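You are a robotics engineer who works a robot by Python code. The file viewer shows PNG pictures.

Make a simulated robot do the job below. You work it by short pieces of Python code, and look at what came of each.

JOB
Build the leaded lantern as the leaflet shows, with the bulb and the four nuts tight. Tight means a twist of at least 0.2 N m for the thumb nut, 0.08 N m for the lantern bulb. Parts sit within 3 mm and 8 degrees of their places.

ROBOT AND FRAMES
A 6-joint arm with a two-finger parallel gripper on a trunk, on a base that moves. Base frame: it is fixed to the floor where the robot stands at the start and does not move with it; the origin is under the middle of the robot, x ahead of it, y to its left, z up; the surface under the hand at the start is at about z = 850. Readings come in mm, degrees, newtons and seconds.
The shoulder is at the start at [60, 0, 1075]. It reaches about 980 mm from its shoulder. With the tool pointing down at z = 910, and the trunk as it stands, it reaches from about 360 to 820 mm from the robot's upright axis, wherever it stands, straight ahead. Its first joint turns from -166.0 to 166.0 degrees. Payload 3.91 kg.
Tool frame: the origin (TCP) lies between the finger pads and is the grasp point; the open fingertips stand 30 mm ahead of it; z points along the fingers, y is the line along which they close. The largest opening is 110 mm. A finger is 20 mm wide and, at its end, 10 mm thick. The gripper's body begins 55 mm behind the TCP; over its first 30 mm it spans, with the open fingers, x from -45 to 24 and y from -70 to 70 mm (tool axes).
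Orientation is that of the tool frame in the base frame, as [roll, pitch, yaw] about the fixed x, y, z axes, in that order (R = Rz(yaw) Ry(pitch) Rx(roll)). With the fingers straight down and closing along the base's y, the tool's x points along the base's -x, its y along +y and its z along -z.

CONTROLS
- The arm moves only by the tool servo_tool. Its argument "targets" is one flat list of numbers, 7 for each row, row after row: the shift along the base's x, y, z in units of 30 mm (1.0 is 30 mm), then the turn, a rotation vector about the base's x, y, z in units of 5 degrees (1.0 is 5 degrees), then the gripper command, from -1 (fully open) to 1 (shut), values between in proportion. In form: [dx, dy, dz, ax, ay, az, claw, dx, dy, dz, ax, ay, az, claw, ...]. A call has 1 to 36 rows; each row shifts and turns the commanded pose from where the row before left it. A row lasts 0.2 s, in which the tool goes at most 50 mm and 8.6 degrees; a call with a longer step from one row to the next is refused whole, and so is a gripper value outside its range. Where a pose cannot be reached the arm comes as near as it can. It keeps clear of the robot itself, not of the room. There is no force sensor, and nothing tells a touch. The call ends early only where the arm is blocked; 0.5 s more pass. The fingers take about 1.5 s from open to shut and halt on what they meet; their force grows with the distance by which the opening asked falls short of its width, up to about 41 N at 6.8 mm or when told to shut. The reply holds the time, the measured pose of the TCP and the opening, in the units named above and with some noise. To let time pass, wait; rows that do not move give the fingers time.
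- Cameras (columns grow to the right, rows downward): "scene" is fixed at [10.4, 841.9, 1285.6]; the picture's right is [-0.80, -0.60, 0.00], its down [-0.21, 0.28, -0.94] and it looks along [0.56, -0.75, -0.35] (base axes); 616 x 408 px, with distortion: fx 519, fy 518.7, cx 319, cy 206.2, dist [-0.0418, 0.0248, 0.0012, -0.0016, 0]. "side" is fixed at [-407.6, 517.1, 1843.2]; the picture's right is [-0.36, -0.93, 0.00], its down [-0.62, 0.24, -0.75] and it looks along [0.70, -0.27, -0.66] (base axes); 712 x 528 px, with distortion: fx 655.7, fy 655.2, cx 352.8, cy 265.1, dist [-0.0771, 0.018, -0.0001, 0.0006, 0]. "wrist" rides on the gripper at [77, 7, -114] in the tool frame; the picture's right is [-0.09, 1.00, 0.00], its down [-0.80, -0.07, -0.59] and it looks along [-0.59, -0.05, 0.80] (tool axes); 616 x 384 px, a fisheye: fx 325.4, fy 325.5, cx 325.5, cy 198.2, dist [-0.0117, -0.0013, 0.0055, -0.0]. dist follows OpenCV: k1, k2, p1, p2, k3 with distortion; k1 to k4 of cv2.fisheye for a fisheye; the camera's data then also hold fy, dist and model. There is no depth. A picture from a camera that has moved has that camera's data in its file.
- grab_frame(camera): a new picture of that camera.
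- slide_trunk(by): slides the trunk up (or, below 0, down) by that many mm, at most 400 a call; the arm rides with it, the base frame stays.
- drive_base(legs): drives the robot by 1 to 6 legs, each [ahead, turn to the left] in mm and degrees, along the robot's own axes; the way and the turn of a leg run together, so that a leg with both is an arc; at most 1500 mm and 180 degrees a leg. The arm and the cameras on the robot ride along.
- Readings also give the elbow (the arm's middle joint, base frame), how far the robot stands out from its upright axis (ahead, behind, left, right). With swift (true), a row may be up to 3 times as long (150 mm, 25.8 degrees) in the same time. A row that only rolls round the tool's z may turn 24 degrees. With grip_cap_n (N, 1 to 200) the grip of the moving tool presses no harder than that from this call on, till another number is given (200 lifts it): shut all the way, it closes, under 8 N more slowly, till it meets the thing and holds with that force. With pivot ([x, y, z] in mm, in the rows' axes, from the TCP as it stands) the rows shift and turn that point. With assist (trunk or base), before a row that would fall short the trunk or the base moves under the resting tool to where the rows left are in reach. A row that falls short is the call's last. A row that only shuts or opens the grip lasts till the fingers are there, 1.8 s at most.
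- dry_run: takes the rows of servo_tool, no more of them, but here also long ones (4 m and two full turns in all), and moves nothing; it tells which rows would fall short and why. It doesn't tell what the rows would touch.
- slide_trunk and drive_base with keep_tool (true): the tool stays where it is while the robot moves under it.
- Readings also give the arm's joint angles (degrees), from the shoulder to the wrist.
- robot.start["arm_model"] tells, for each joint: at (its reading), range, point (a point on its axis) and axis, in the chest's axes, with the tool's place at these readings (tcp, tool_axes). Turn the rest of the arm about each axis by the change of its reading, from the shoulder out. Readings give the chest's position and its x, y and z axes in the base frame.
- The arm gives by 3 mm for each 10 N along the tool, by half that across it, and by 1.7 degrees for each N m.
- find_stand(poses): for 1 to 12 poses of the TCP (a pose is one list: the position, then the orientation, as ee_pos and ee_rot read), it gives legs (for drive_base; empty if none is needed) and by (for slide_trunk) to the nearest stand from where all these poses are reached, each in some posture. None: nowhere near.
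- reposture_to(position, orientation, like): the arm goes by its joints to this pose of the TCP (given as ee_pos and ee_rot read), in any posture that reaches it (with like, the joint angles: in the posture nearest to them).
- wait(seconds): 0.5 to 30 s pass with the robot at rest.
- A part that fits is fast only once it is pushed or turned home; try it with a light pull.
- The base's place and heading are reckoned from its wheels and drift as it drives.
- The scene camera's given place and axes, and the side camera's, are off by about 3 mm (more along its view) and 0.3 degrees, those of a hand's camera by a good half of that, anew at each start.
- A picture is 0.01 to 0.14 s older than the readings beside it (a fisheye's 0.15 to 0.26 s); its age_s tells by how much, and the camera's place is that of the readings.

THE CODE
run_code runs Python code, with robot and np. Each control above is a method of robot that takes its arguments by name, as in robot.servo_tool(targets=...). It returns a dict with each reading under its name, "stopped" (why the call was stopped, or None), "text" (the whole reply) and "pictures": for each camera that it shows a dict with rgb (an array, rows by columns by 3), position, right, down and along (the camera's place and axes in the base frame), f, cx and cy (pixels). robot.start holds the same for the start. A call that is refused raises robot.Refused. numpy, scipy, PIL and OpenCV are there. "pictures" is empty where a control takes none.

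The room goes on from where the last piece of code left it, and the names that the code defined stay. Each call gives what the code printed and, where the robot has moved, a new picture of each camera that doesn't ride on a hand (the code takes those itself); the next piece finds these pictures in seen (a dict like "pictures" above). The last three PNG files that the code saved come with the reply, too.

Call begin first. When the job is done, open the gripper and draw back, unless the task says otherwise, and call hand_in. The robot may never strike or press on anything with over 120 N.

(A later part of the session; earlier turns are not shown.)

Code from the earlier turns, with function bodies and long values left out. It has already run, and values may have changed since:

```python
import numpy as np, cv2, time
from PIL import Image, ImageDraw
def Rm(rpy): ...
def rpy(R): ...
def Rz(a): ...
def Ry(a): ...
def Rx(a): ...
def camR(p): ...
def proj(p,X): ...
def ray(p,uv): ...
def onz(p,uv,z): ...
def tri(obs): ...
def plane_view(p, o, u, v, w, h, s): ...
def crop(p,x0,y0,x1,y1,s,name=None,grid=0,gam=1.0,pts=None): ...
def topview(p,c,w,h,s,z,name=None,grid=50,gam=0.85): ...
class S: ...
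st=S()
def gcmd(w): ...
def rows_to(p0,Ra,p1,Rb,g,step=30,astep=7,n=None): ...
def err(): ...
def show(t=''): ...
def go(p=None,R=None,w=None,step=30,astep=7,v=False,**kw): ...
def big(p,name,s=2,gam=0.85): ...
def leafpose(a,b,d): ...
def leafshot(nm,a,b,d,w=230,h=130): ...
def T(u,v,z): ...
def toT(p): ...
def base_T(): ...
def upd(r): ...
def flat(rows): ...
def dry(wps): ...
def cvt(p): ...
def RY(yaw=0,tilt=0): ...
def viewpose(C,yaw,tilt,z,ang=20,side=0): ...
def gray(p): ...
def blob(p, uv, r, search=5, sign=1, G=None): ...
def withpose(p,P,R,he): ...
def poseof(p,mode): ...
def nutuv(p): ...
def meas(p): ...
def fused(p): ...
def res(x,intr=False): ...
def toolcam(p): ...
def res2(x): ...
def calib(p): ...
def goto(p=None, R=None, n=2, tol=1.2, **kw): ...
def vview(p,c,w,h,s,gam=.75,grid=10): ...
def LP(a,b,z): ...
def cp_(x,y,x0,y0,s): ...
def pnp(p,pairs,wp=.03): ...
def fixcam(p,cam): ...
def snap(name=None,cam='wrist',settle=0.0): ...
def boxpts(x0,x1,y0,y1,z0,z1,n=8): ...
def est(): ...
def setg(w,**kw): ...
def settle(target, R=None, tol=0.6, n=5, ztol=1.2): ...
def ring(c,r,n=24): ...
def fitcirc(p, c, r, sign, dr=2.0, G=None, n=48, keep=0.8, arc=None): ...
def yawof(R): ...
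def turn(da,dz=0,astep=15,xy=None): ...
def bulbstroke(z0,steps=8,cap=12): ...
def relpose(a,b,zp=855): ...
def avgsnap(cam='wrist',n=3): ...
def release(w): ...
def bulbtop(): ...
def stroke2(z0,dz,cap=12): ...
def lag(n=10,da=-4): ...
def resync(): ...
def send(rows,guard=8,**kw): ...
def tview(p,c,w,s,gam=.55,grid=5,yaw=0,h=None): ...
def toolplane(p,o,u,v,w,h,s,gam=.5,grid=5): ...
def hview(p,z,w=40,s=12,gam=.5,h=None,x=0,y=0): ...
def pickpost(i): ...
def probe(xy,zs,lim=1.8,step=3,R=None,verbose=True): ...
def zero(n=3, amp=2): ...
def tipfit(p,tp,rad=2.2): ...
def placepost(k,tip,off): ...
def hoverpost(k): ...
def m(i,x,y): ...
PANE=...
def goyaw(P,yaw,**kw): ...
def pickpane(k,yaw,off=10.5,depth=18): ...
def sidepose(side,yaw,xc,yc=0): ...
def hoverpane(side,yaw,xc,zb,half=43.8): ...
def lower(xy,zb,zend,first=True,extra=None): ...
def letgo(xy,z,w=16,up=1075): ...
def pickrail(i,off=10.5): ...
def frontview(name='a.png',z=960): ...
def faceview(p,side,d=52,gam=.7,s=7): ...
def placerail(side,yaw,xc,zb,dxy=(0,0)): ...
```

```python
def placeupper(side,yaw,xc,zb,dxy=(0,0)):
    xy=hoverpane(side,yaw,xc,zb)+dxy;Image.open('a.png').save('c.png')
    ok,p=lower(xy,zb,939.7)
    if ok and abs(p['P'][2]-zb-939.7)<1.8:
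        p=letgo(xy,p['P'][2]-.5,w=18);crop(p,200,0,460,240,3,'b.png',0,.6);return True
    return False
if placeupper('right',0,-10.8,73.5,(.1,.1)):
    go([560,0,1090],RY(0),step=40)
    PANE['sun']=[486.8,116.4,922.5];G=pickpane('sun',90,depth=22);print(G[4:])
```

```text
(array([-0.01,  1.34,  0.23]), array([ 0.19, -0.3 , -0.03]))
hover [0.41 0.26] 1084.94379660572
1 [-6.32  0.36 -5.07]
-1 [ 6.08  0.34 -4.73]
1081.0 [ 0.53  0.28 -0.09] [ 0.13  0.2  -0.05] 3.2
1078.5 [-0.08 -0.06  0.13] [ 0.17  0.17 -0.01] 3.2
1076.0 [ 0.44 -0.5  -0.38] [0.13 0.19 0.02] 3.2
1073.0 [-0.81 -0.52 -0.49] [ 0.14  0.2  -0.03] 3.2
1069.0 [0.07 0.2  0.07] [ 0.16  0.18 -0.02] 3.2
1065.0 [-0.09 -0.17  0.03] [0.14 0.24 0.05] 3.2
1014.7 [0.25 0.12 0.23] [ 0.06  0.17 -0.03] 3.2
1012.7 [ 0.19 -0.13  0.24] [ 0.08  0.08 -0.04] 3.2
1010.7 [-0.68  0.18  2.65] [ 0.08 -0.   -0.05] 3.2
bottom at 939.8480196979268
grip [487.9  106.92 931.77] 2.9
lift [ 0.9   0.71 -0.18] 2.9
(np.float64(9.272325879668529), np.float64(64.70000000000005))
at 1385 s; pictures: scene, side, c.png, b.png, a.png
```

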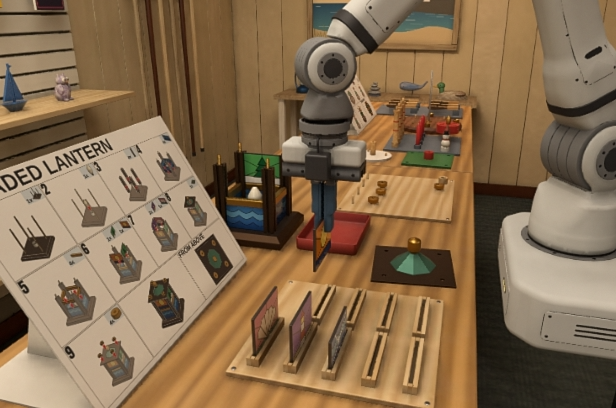

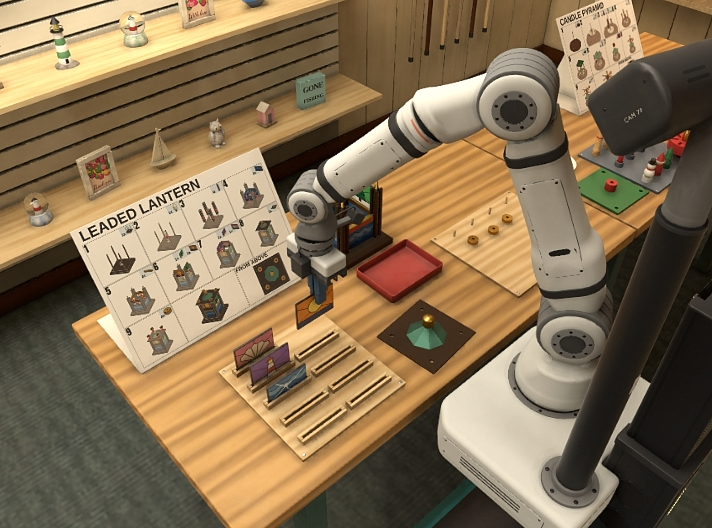

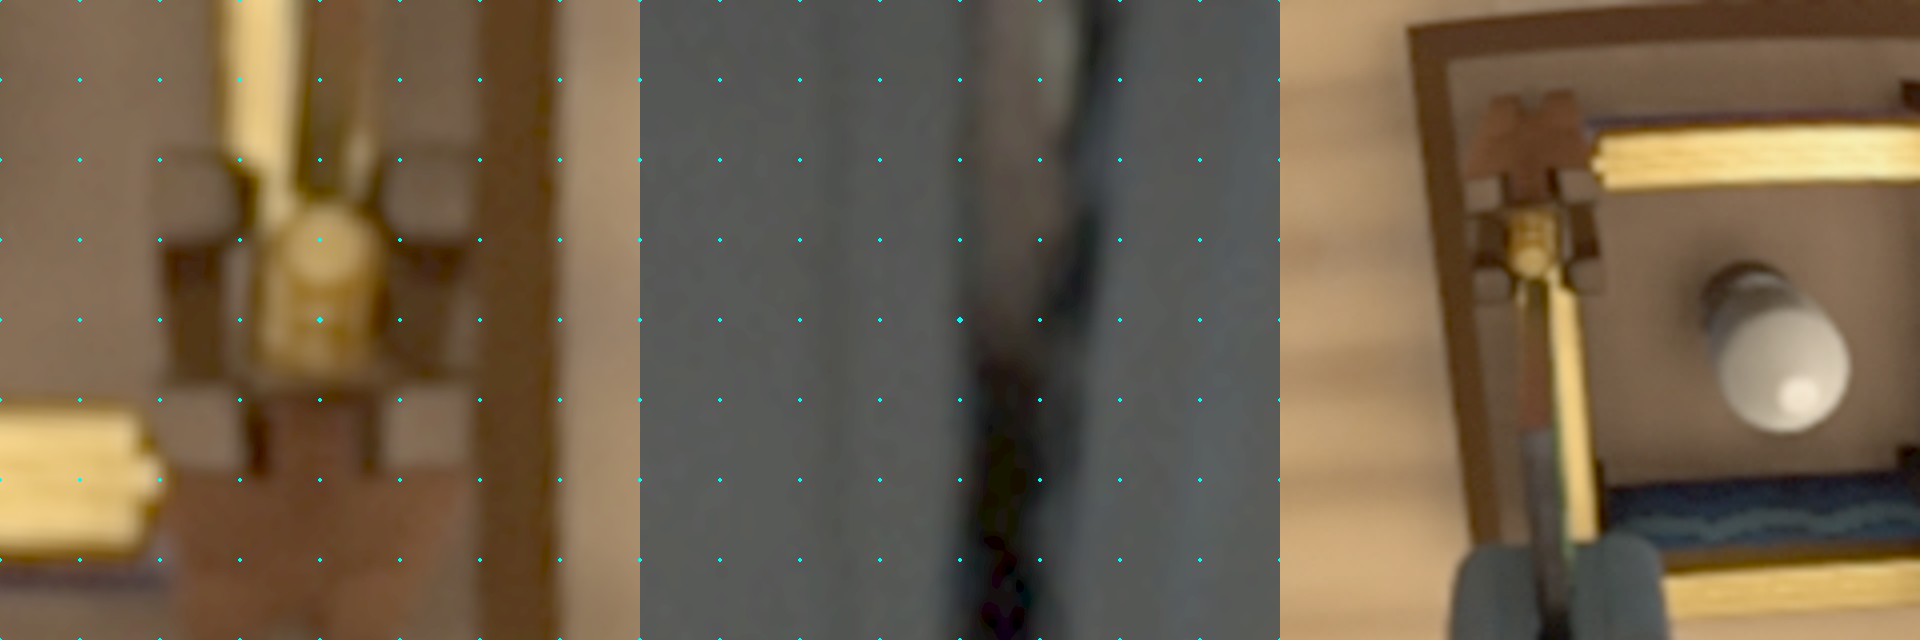

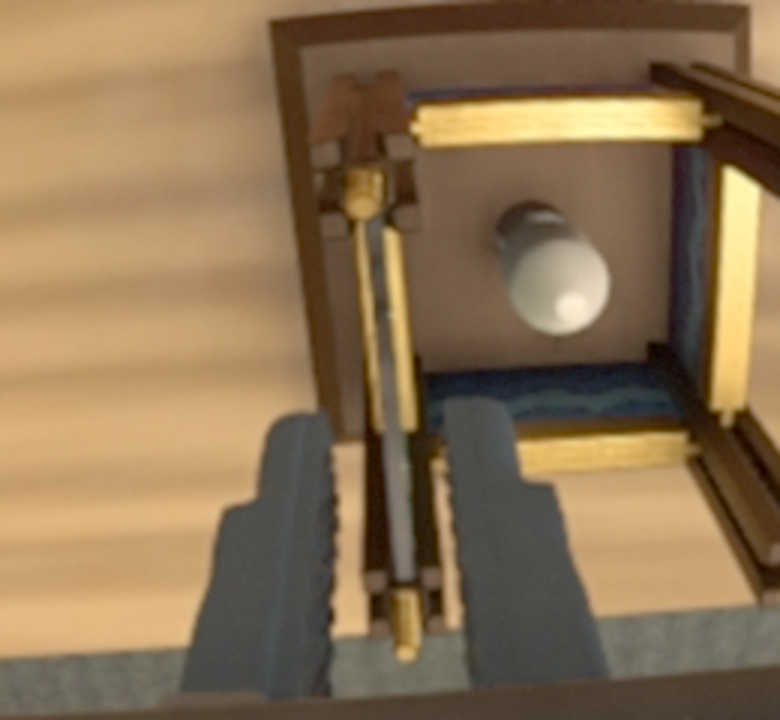

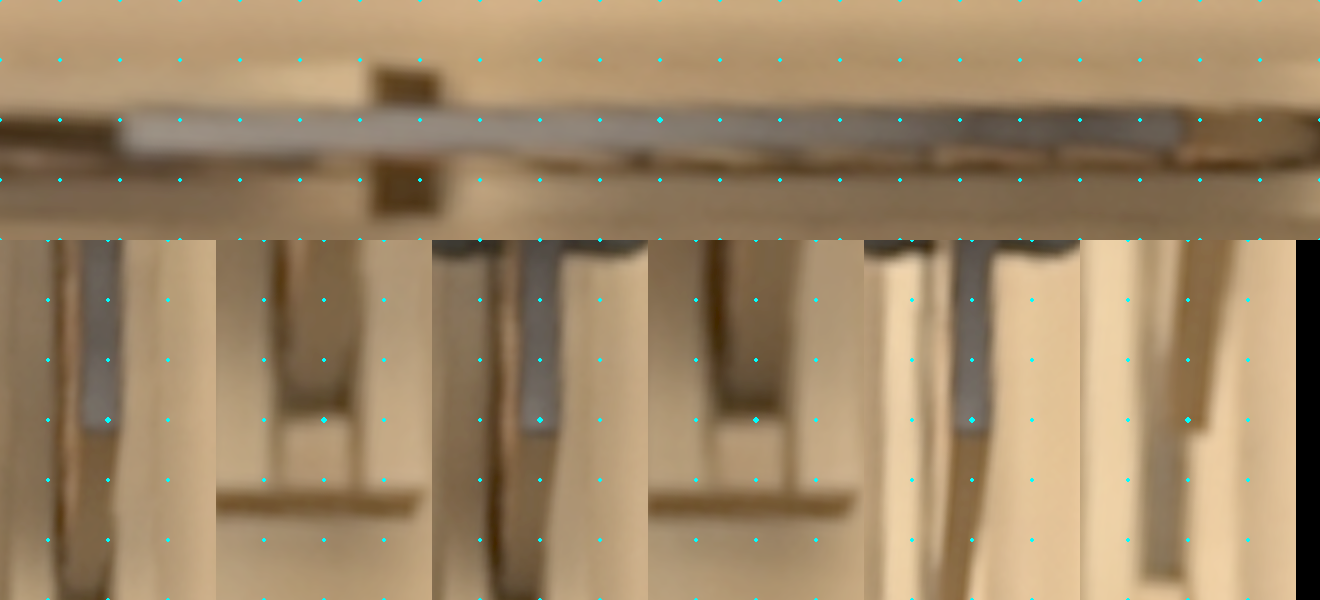

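```python
if placeupper('front',90,-9.5,73.9,(-.3,.2)):
    go([560,0,1090],RY(0),step=40)
    PANE['light']=[485.4,228,922.5];G=pickpane('light',90,depth=22);print(G[4:])
```

```text
(array([-0.15, -0.03,  0.05]), array([-0.2 , -0.05,  0.2 ]))
hover [-0.31  0.33] 1085.1772694384213
1 [-6.29  0.1  -4.89]
-1 [ 6.11  0.45 -4.6 ]
1081.4 [-0.96  0.08  1.08] [-0.19 -0.08  0.22] 2.9
1078.9 [-1.22 -0.76  0.32] [-0.2  -0.02  0.2 ] 2.9
1076.4 [-0.49  0.26  0.82] [-0.19 -0.05  0.21] 2.9
1073.4 [-0.19  0.35  1.02] [-0.19 -0.02  0.19] 2.9
1069.4 [0.51 0.39 0.52] [-0.2  -0.    0.18] 2.9
1065.4 [1.11 0.86 0.08] [-0.25 -0.01  0.16] 2.9
1015.1 [-0.12 -0.38 -0.16] [-0.24 -0.11  0.14] 2.9
1013.1 [0.52 0.88 0.75] [-0.24 -0.11  0.14] 2.9
1011.1 [0.74 0.95 2.72] [-0.13 -0.2   0.1 ] 2.9
bottom at 939.9242146059061
grip [486.45 217.76 929.44] 3.0
lift [-0.02  0.99 -0.06] 3.0
(np.float64(6.9403726877721965), np.float64(64.70000000000005))
at 1440 s; pictures: scene, side, c.png, b.png, a.png
```

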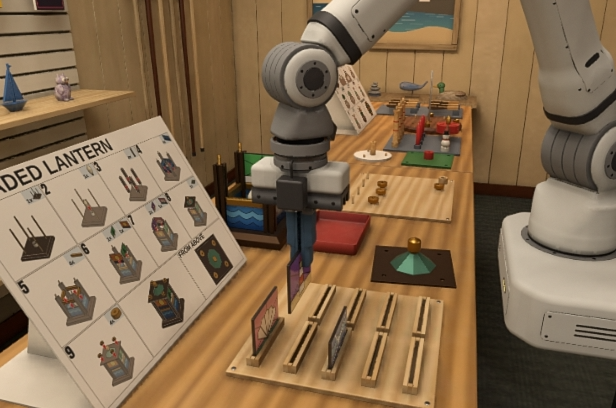

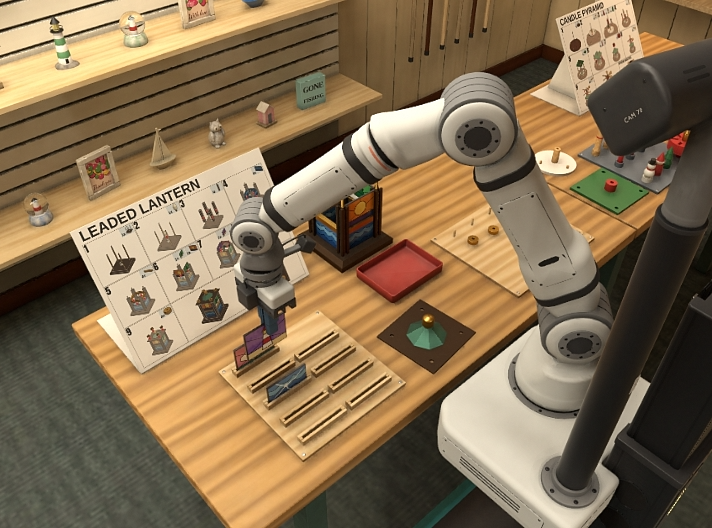

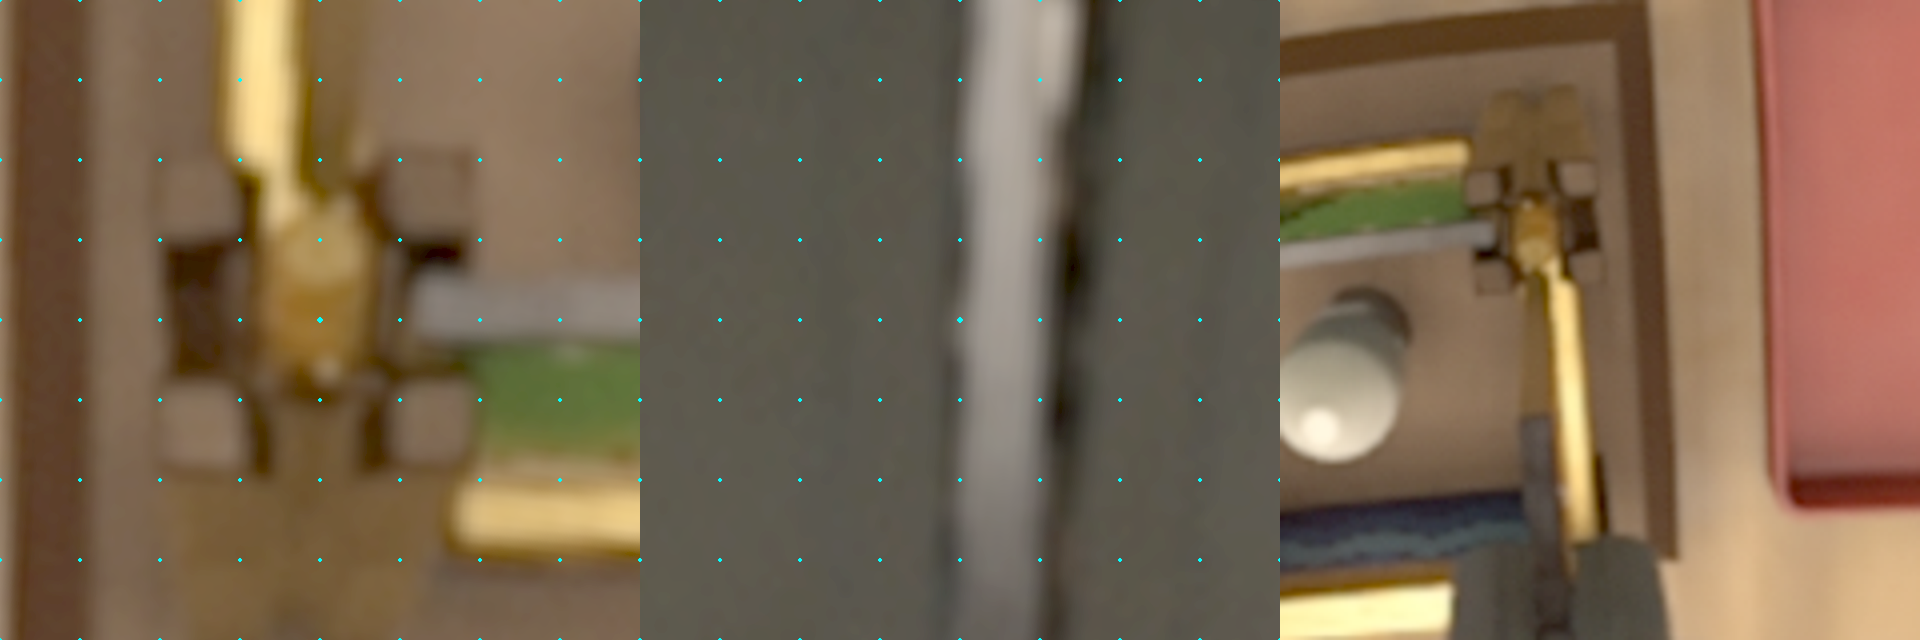

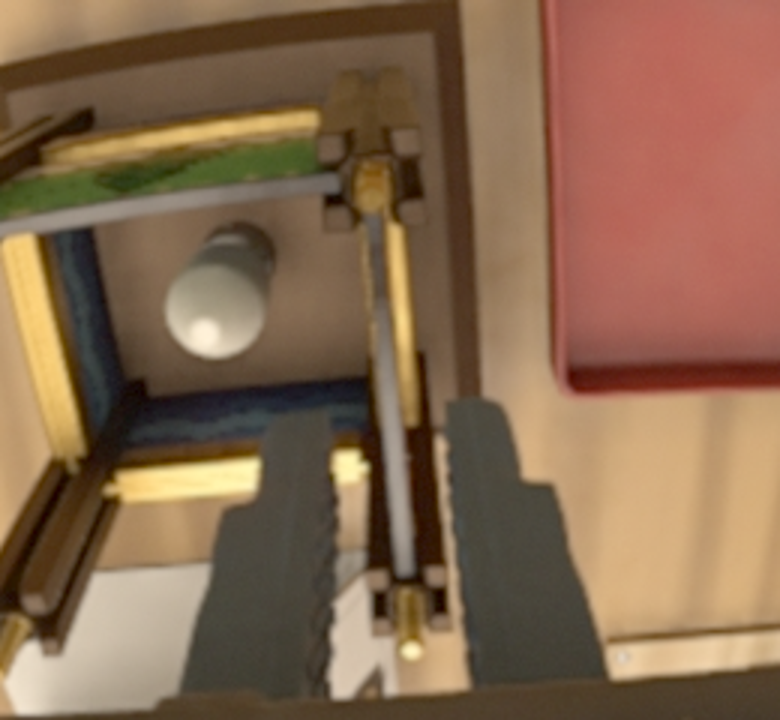

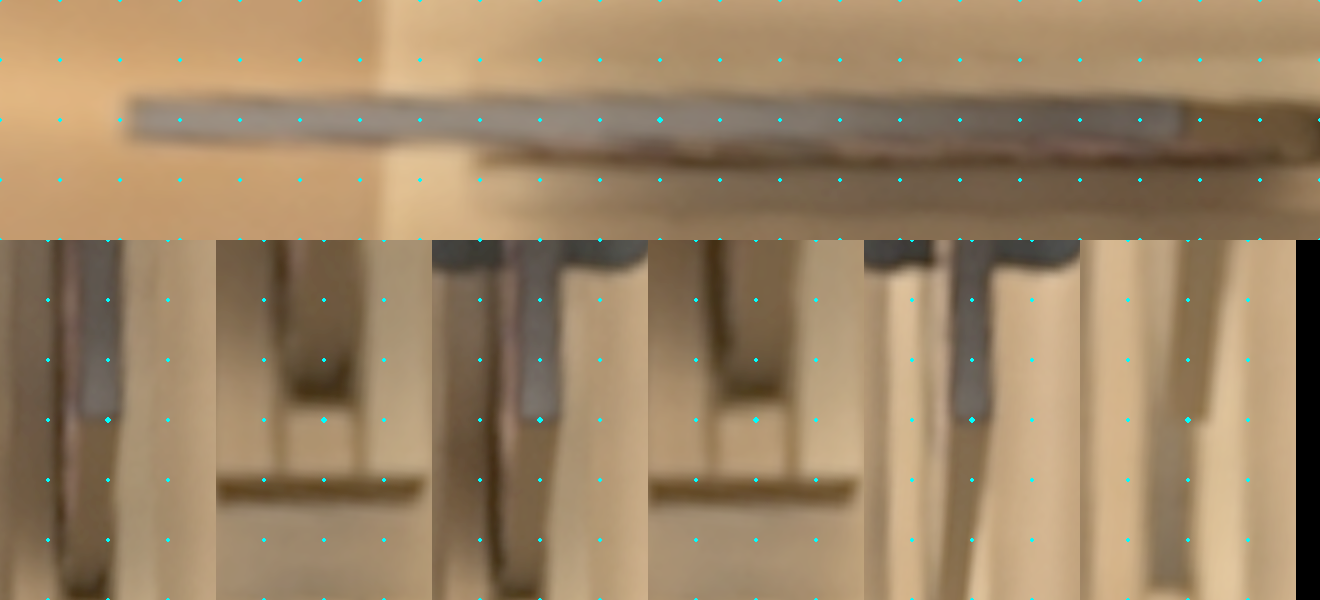

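```python
if placeupper('left',0,-10.4,71.7,(-.2,-.2)):
    go([560,0,1090],RY(0),step=40)
    PANE['shell']=[536.0,228.4,922.5];G=pickpane('shell',-90,depth=22);print(G[4:])
```

```text
(array([ 1.08,  0.04, -0.22]), array([-0.24,  0.12, -0.05]))
hover [0.16 0.34] 1082.0488482738779
1 [-6.81  0.24 -3.64]
-1 [ 5.59  0.18 -4.19]
1079.2 [ 1.13  0.3  -0.08] [-0.05 -0.33 -0.06] 3.0
1076.7 [ 0.04 -0.71  0.72] [-0.08 -0.32  0.01] 3.0
1074.2 [-0.21 -0.27 -0.45] [-0.01 -0.29 -0.04] 3.0
1071.2 [-0.27 -0.28  0.09] [-0.08 -0.27 -0.07] 3.0
1067.2 [-0.1  -0.11  0.1 ] [-0.1  -0.36 -0.05] 3.0
1063.2 [-0.9   0.18  0.57] [-0.06 -0.32 -0.03] 3.0
1012.9 [-0.07 -0.42  0.13] [ 0.04 -0.27  0.06] 3.0
1010.9 [ 0.36 -0.7   1.21] [-0.09 -0.15 -0.  ] 3.0
1008.9 [ 0.55 -0.48  3.  ] [ 0.01 -0.15  0.05] 3.0
bottom at 940.1986180185997
grip [535.71 239.05 930.8 ] 3.2
lift [ 0.42 -0.23 -0.06] 3.2
(np.float64(8.296420032674632), np.float64(64.70000000000005))
at 1494 s; pictures: scene, side, c.png, b.png, a.png
```

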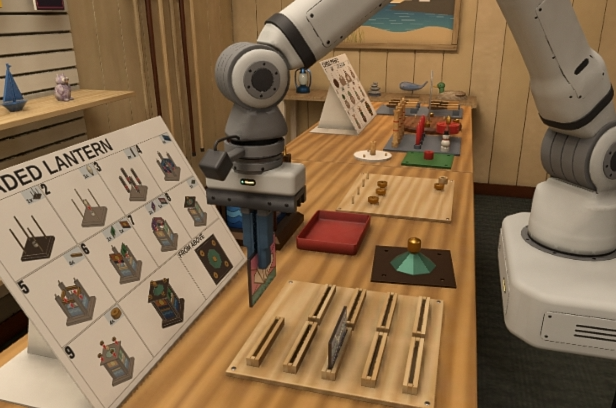

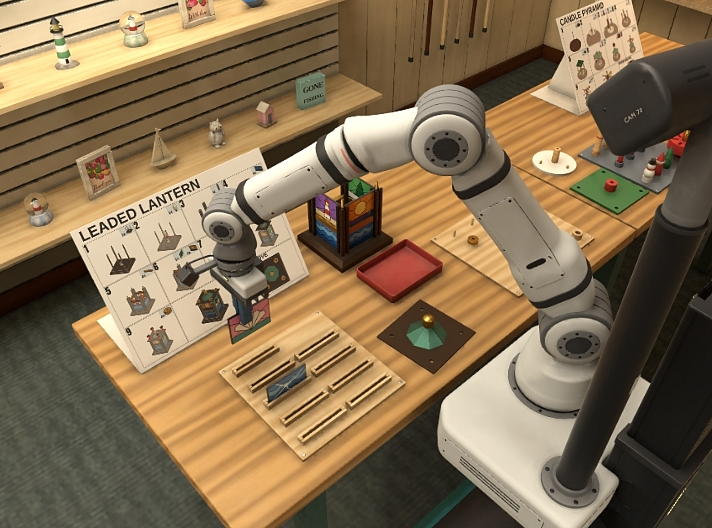

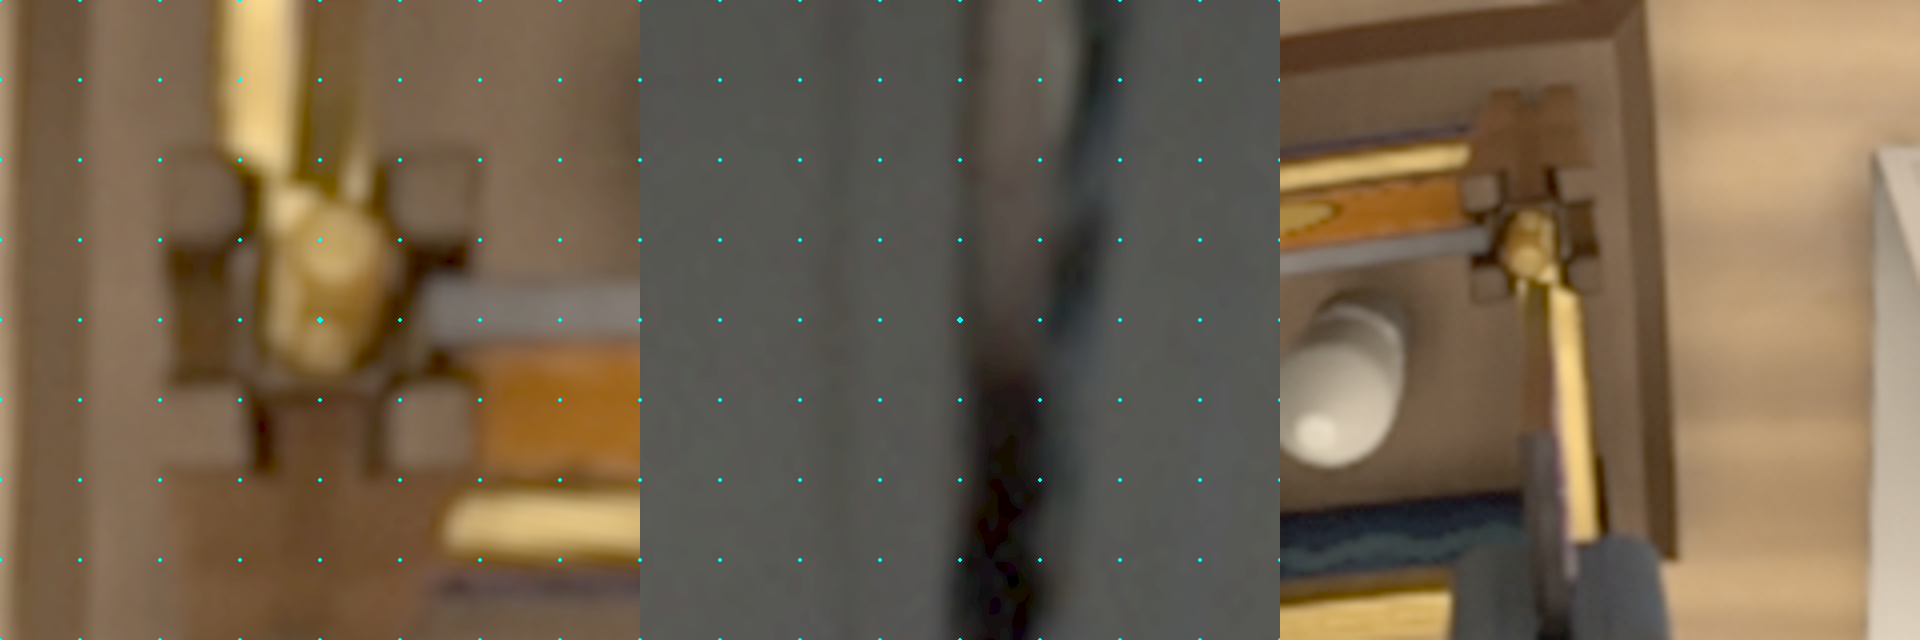

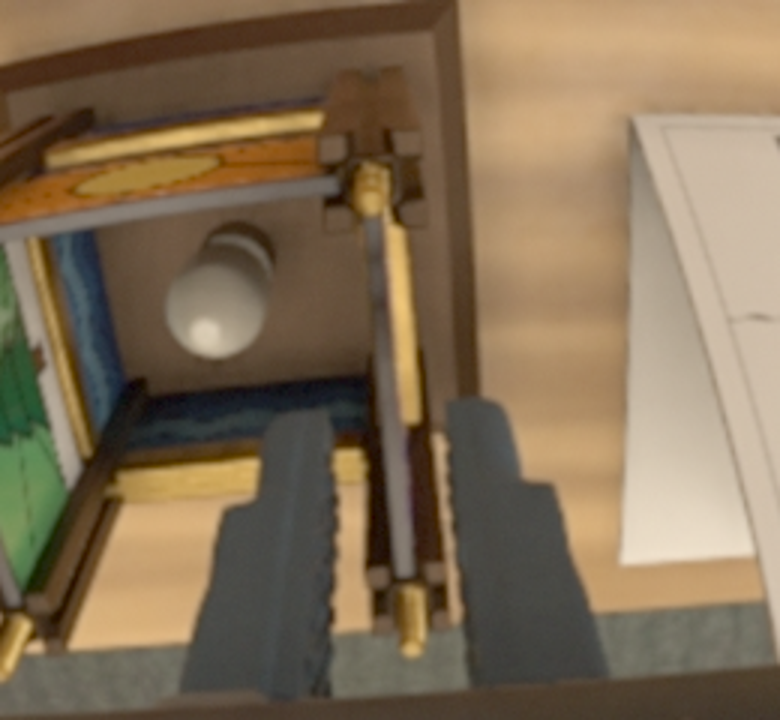

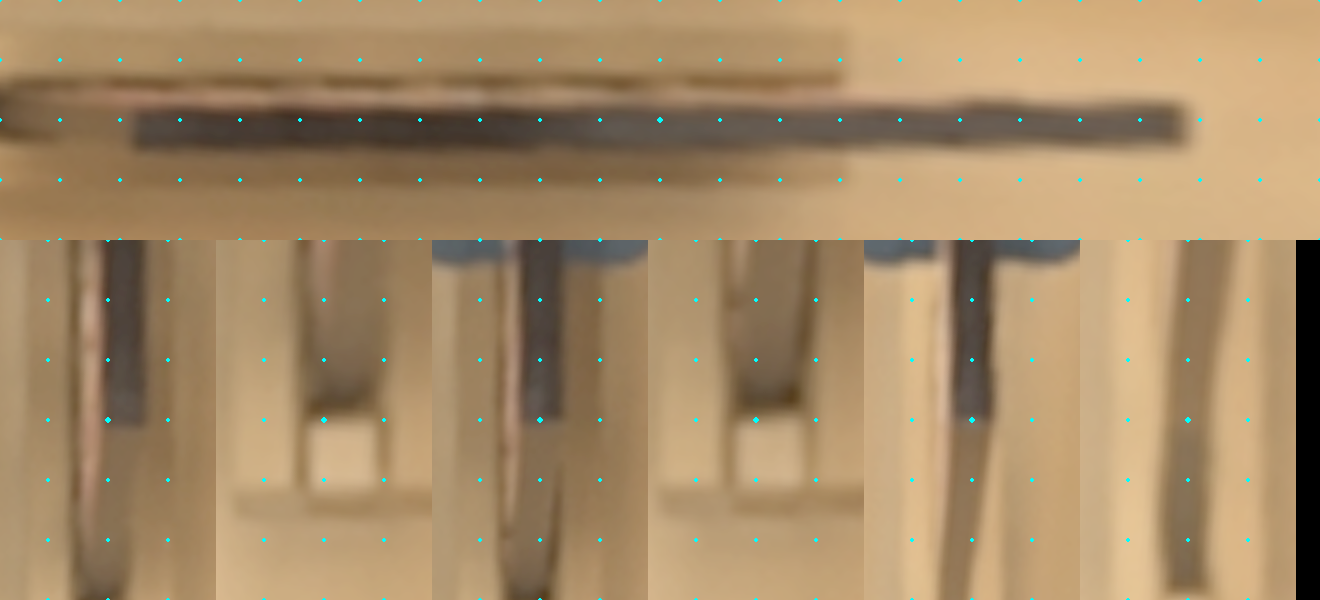

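```python
if placeupper('back',90,-10.3,73.0,(-.1,.4)):
    go([560,-100,1090],RY(0),w=110,step=40,grip_cap_n=200)
    FV=[]
    for P,yaw in[((400,-70,1010),0),((380,-90,1010),90),((380,-40,1010),-90)]:
        print(dry([(P,RY(yaw))]))
    for P,yaw in[((400,-70,1020),0),((385,-90,1020),90),((385,-40,1020),-90)]:
        goyaw(P,yaw);FV.append(avgsnap(n=2))
    Image.fromarray(np.hstack([tview(p,[368,-66,855],200,3.2,.7,20) for p in FV])).save('a.png')
```

```text
(array([-1.  ,  0.35,  0.36]), array([ 0.28,  0.22, -0.18]))
hover [-0.84  0.57] 1082.6425208117048
1 [-7.17  1.21 -2.97]
-1 [ 5.23  0.95 -3.43]
1080.5 [-0.08  0.49  0.61] [ 0.32  0.17 -0.19] 3.2
1078.0 [0.38 0.02 0.83] [ 0.28  0.12 -0.16] 3.2
1075.5 [0.36 0.02 0.33] [ 0.28  0.15 -0.19] 3.2
1072.5 [-1.15  0.94  0.28] [ 0.21  0.2  -0.16] 3.2
1068.5 [ 0.64  1.55 -0.16] [ 0.22  0.2  -0.15] 3.2
1064.5 [ 0.55  0.57 -0.59] [ 0.25  0.16 -0.22] 3.2
1014.2 [0.08 0.86 0.21] [-0.07 -0.23 -0.04] 3.2
1012.2 [ 0.97  0.97 -0.8 ] [-0.01 -0.16  0.01] 3.2
1010.2 [1.   1.17 0.99] [ 0.11 -0.16  0.07] 3.2
1008.2 [-0.41  1.01  3.97] [ 0.07 -0.35 -0.01] 3.2
bottom at 939.1665997793791
every row is in reach
every row is in reach
every row is in reach
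at 1548 s; pictures: scene, side, c.png, b.png, a.png
```

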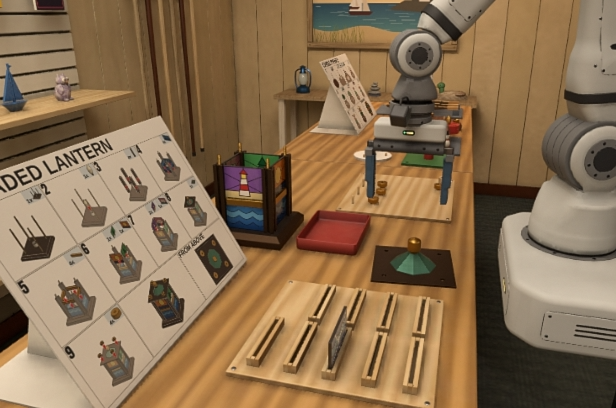

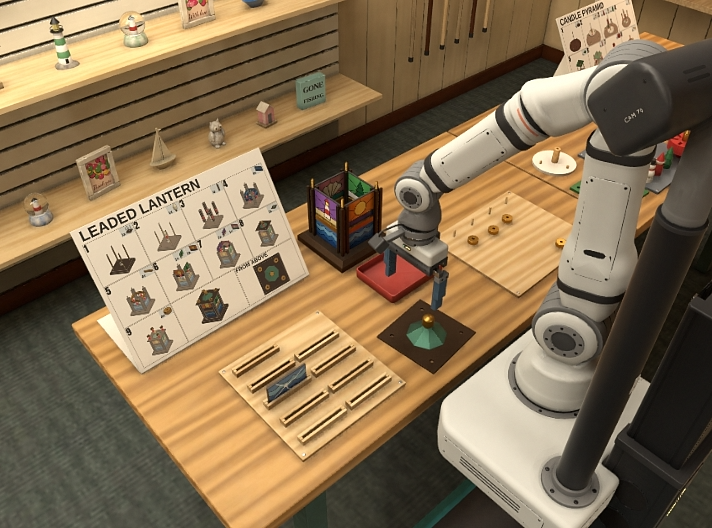

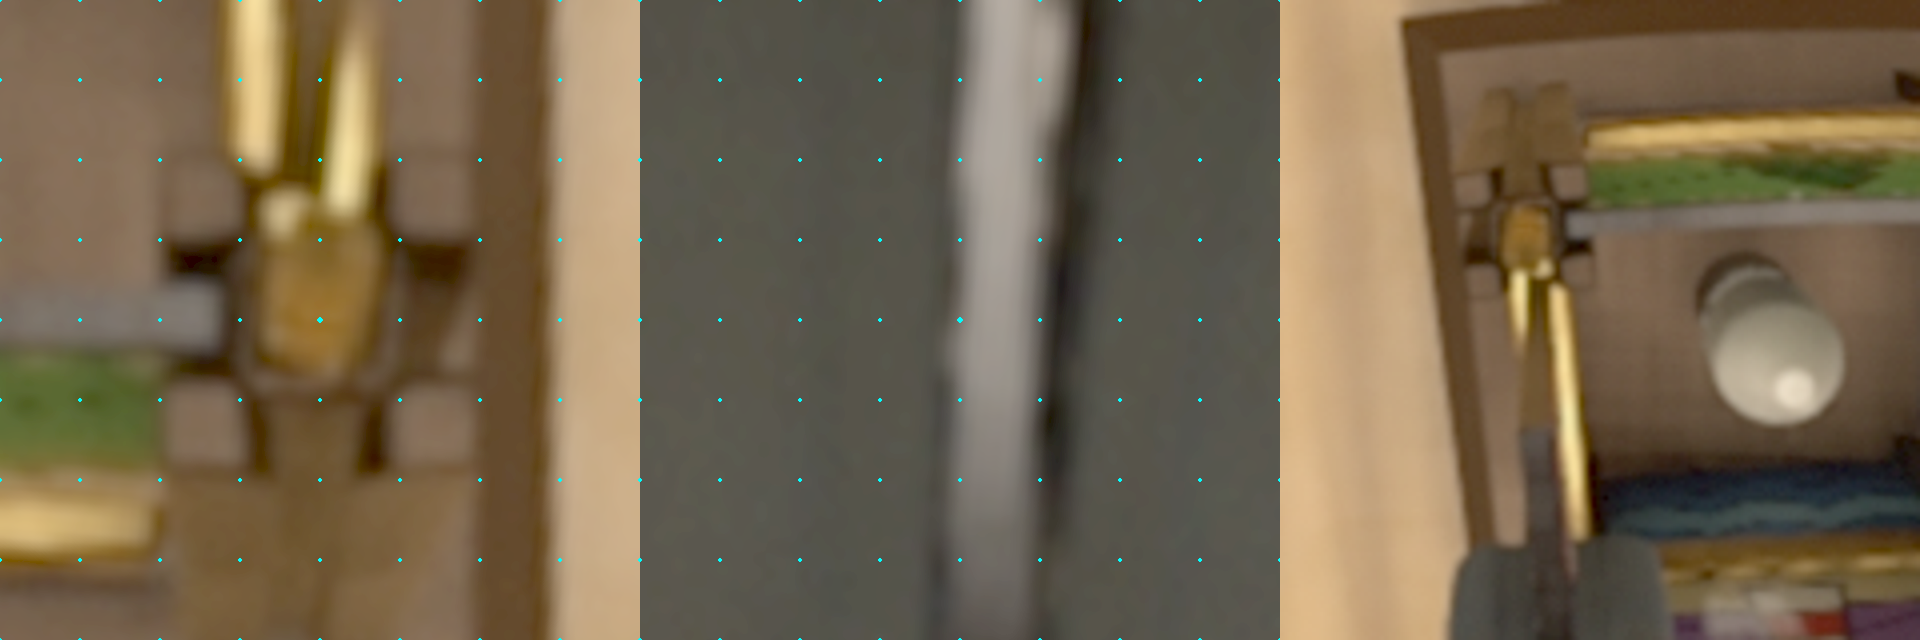

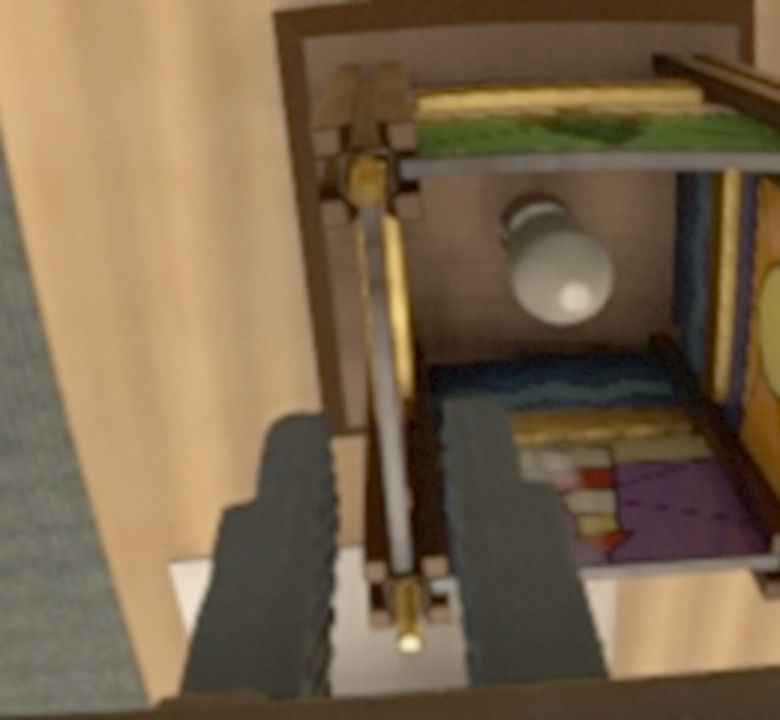

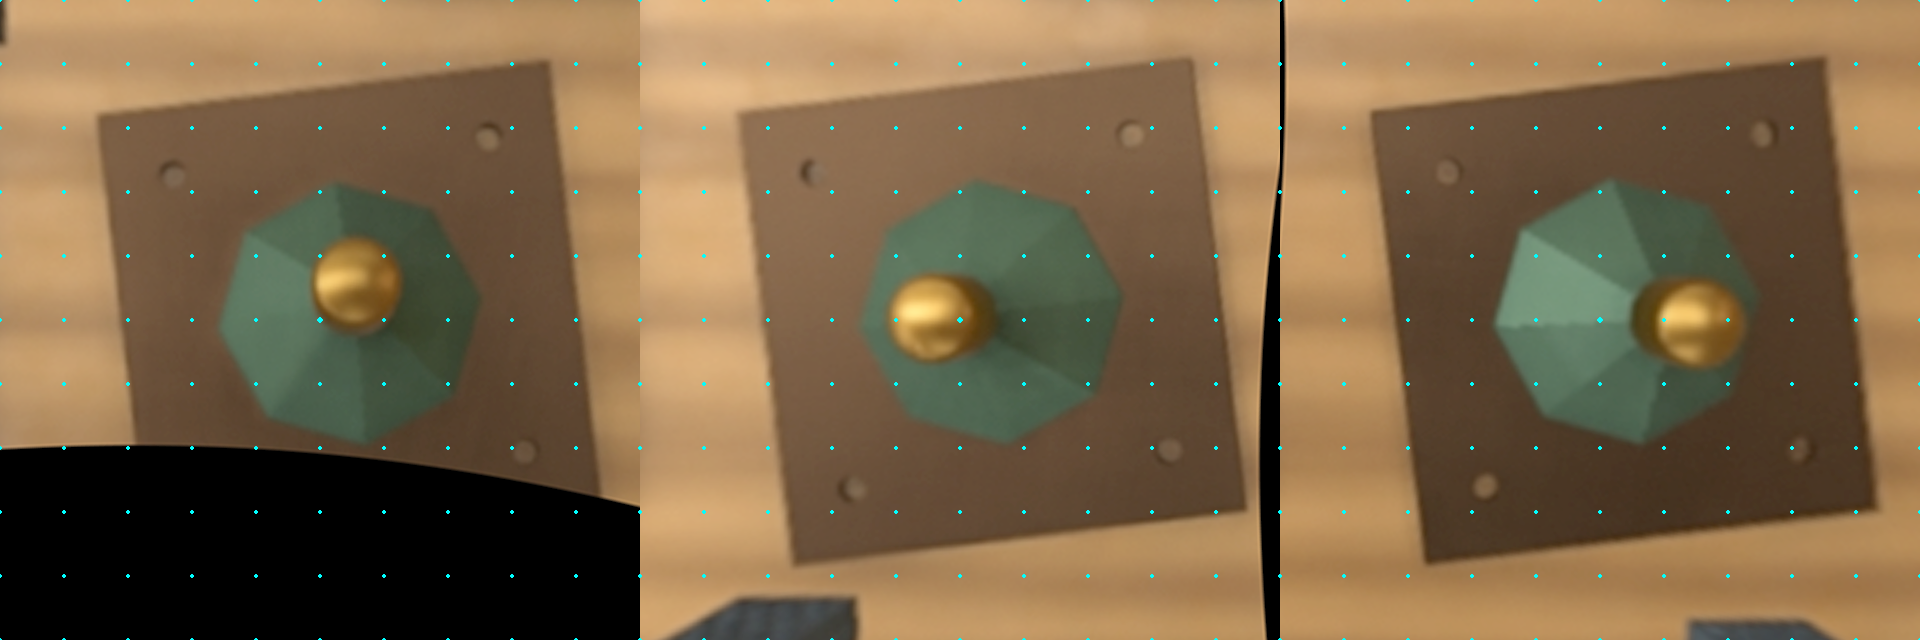

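```python
def edgeoff(p,X,Nn,sign=0,dr=2.5,G=None):
    # offsets of the strongest edge along normals Nn at 3D points X
    g=(gray(p) if G is None else G).astype(np.float32);t=np.arange(-dr,dr+.01,.1)
    Q=X[:,None,:]+t[None,:,None]*Nn[:,None,:];uv=proj(p,Q.reshape(-1,3)).astype(np.float32);n=len(X)
    v=cv2.remap(g,uv[:,0].reshape(n,-1),uv[:,1].reshape(n,-1),cv2.INTER_CUBIC,borderValue=0)
    d=np.gradient(cv2.GaussianBlur(v,(0,0),sigmaX=2,sigmaY=.01),axis=1);d=abs(d) if sign==0 else sign*d
    pk=d.max(1);wt=np.clip(d-.5*pk[:,None],0,None);c=uv.reshape(n,-1,2)[:,len(t)//2]
    ok=(c[:,0]>6)&(c[:,0]<610)&(c[:,1]>6)&(c[:,1]<378)
    return (wt*t).sum(1)/(wt.sum(1)+1e-9),pk*ok,c
def m(i,x,y): return onz(FV[i],proj(FV[i],[368+(320-y)/3.2,-66+(320-(x-640*i))/3.2,855]),855)[0]
def mo(i,x,y): return (FV[i],proj(FV[i],m(i,x,y))[0])
cs=[]
for o in([mo(0,97,115),mo(1,738,113),mo(2,1371,111)],[mo(0,549,61),mo(1,1192,58),mo(2,1826,57)],[mo(1,793,567),mo(2,1425,565)],[mo(1,1247,510),mo(2,1880,510)]):
    X,r=tri(o);cs.append(X);print(X,np.array(r).ravel())
cs=np.array(cs);RC=cs.mean(0);print(RC,np.degrees(np.arctan2((cs[0]+cs[2]-cs[1]-cs[3])[0],(cs[0]+cs[2]-cs[1]-cs[3])[1])))
sc=snap(None,'scene')
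Image.fromarray(np.hstack([vview(p,[RC[0],RC[1],880],90,70,7) for p in(sc,FV[2])])).save('a.png')
go([420,-80,1130],RY(0))
r=robot.slide_trunk(by=-100);upd(r);print(r['text']);resync()
print(dry([((RC[0],RC[1],1000),RY(6.7)),((RC[0],RC[1],905),RY(6.7))]))
```

```text
[433.47   4.96 851.82] [ 0.5  0.1 -0.2 -0.3 -0.4  0.2]
[ 450.54 -138.29  852.16] [ 0.1  0.3  0.  -0.1 -0.2 -0.1]
[289.97 -11.97 851.54] [-0.2 -0.  -0.3  0.1]
[ 307.82 -155.54  852.03] [ 0.1  0.   0.  -0. ]
[370.45 -75.21 851.88] -6.940126053056821
time: 1552.9
ee_pos: [421.6, 75.8, 1030.8]
ee_rot: [-179.9, 0.1, -158.8]
gripper_width: 110.1
joint angles: [-7.3, -9.4, 0.0, 127.2, -0.1, 62.1, 8.0]
elbow: [119.9, -90.1, 1377.1]
trunk travel left (down, up): [-400.0, 210.0]
robot x, y, heading: [85.6, -98.2, 21.8]
stands out: [421.0, 260.0, 263.0, 263.0]
chest position: [87.7, -99.0, 974.2]
chest axes: [[0.9284, 0.3715, -0.0001], [-0.3715, 0.9284, 0.0], [0.0001, 0.0, 1.0]]
every row is in reach
at 1553 s; pictures: scene, side, a.png
```

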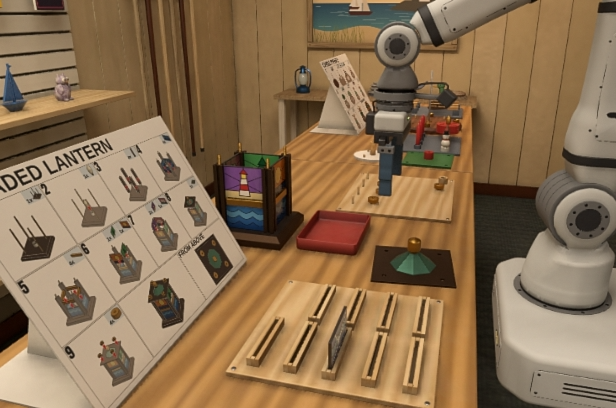

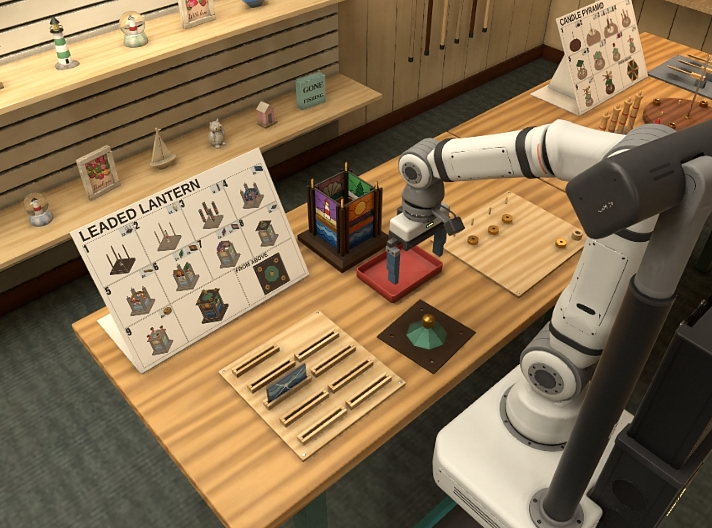

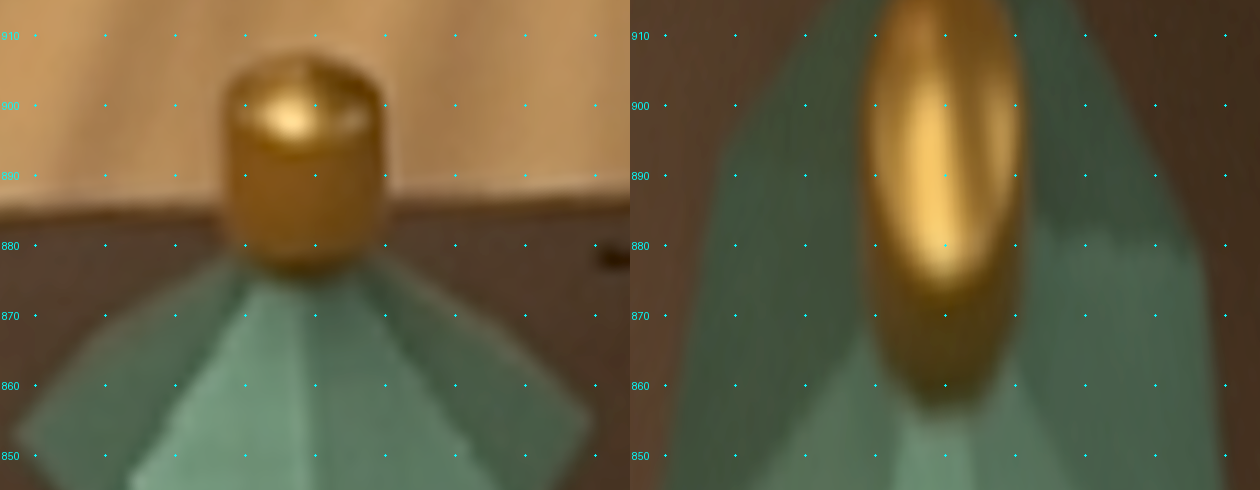

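```python
go([370.5,-75.2,990],RY(6.94),w=50);print(zero(3))
h=settle([370.5,-75.2,950],tol=.8);go([370.5,-75.2,912],step=10);a=settle([370.5,-75.2,911.5],tol=.6);a=avgsnap(n=2)
setg(0,grip_cap_n=40);b=avgsnap(n=2);print(b['P'],st.w)
go(st.cp+[0,0,10],step=3);go(st.cp+[0,0,70],step=12);d=avgsnap(n=2);print(d['P']-st.cp,st.w)
zp=b['P'][2]-853
Image.fromarray(np.hstack([hview(p,zp,170,3.7,.7) for p in(a,b,d)])).save('a.png');print(zp)
```

```text
(array([ 0.88,  2.13, -0.3 ]), array([-0.1 , -0.15,  0.19]))
[369.77 -74.62 912.07] 22.9
[0.23 0.59 0.77] 22.9
59.06814529048768
at 1572 s; pictures: scene, side, a.png
```

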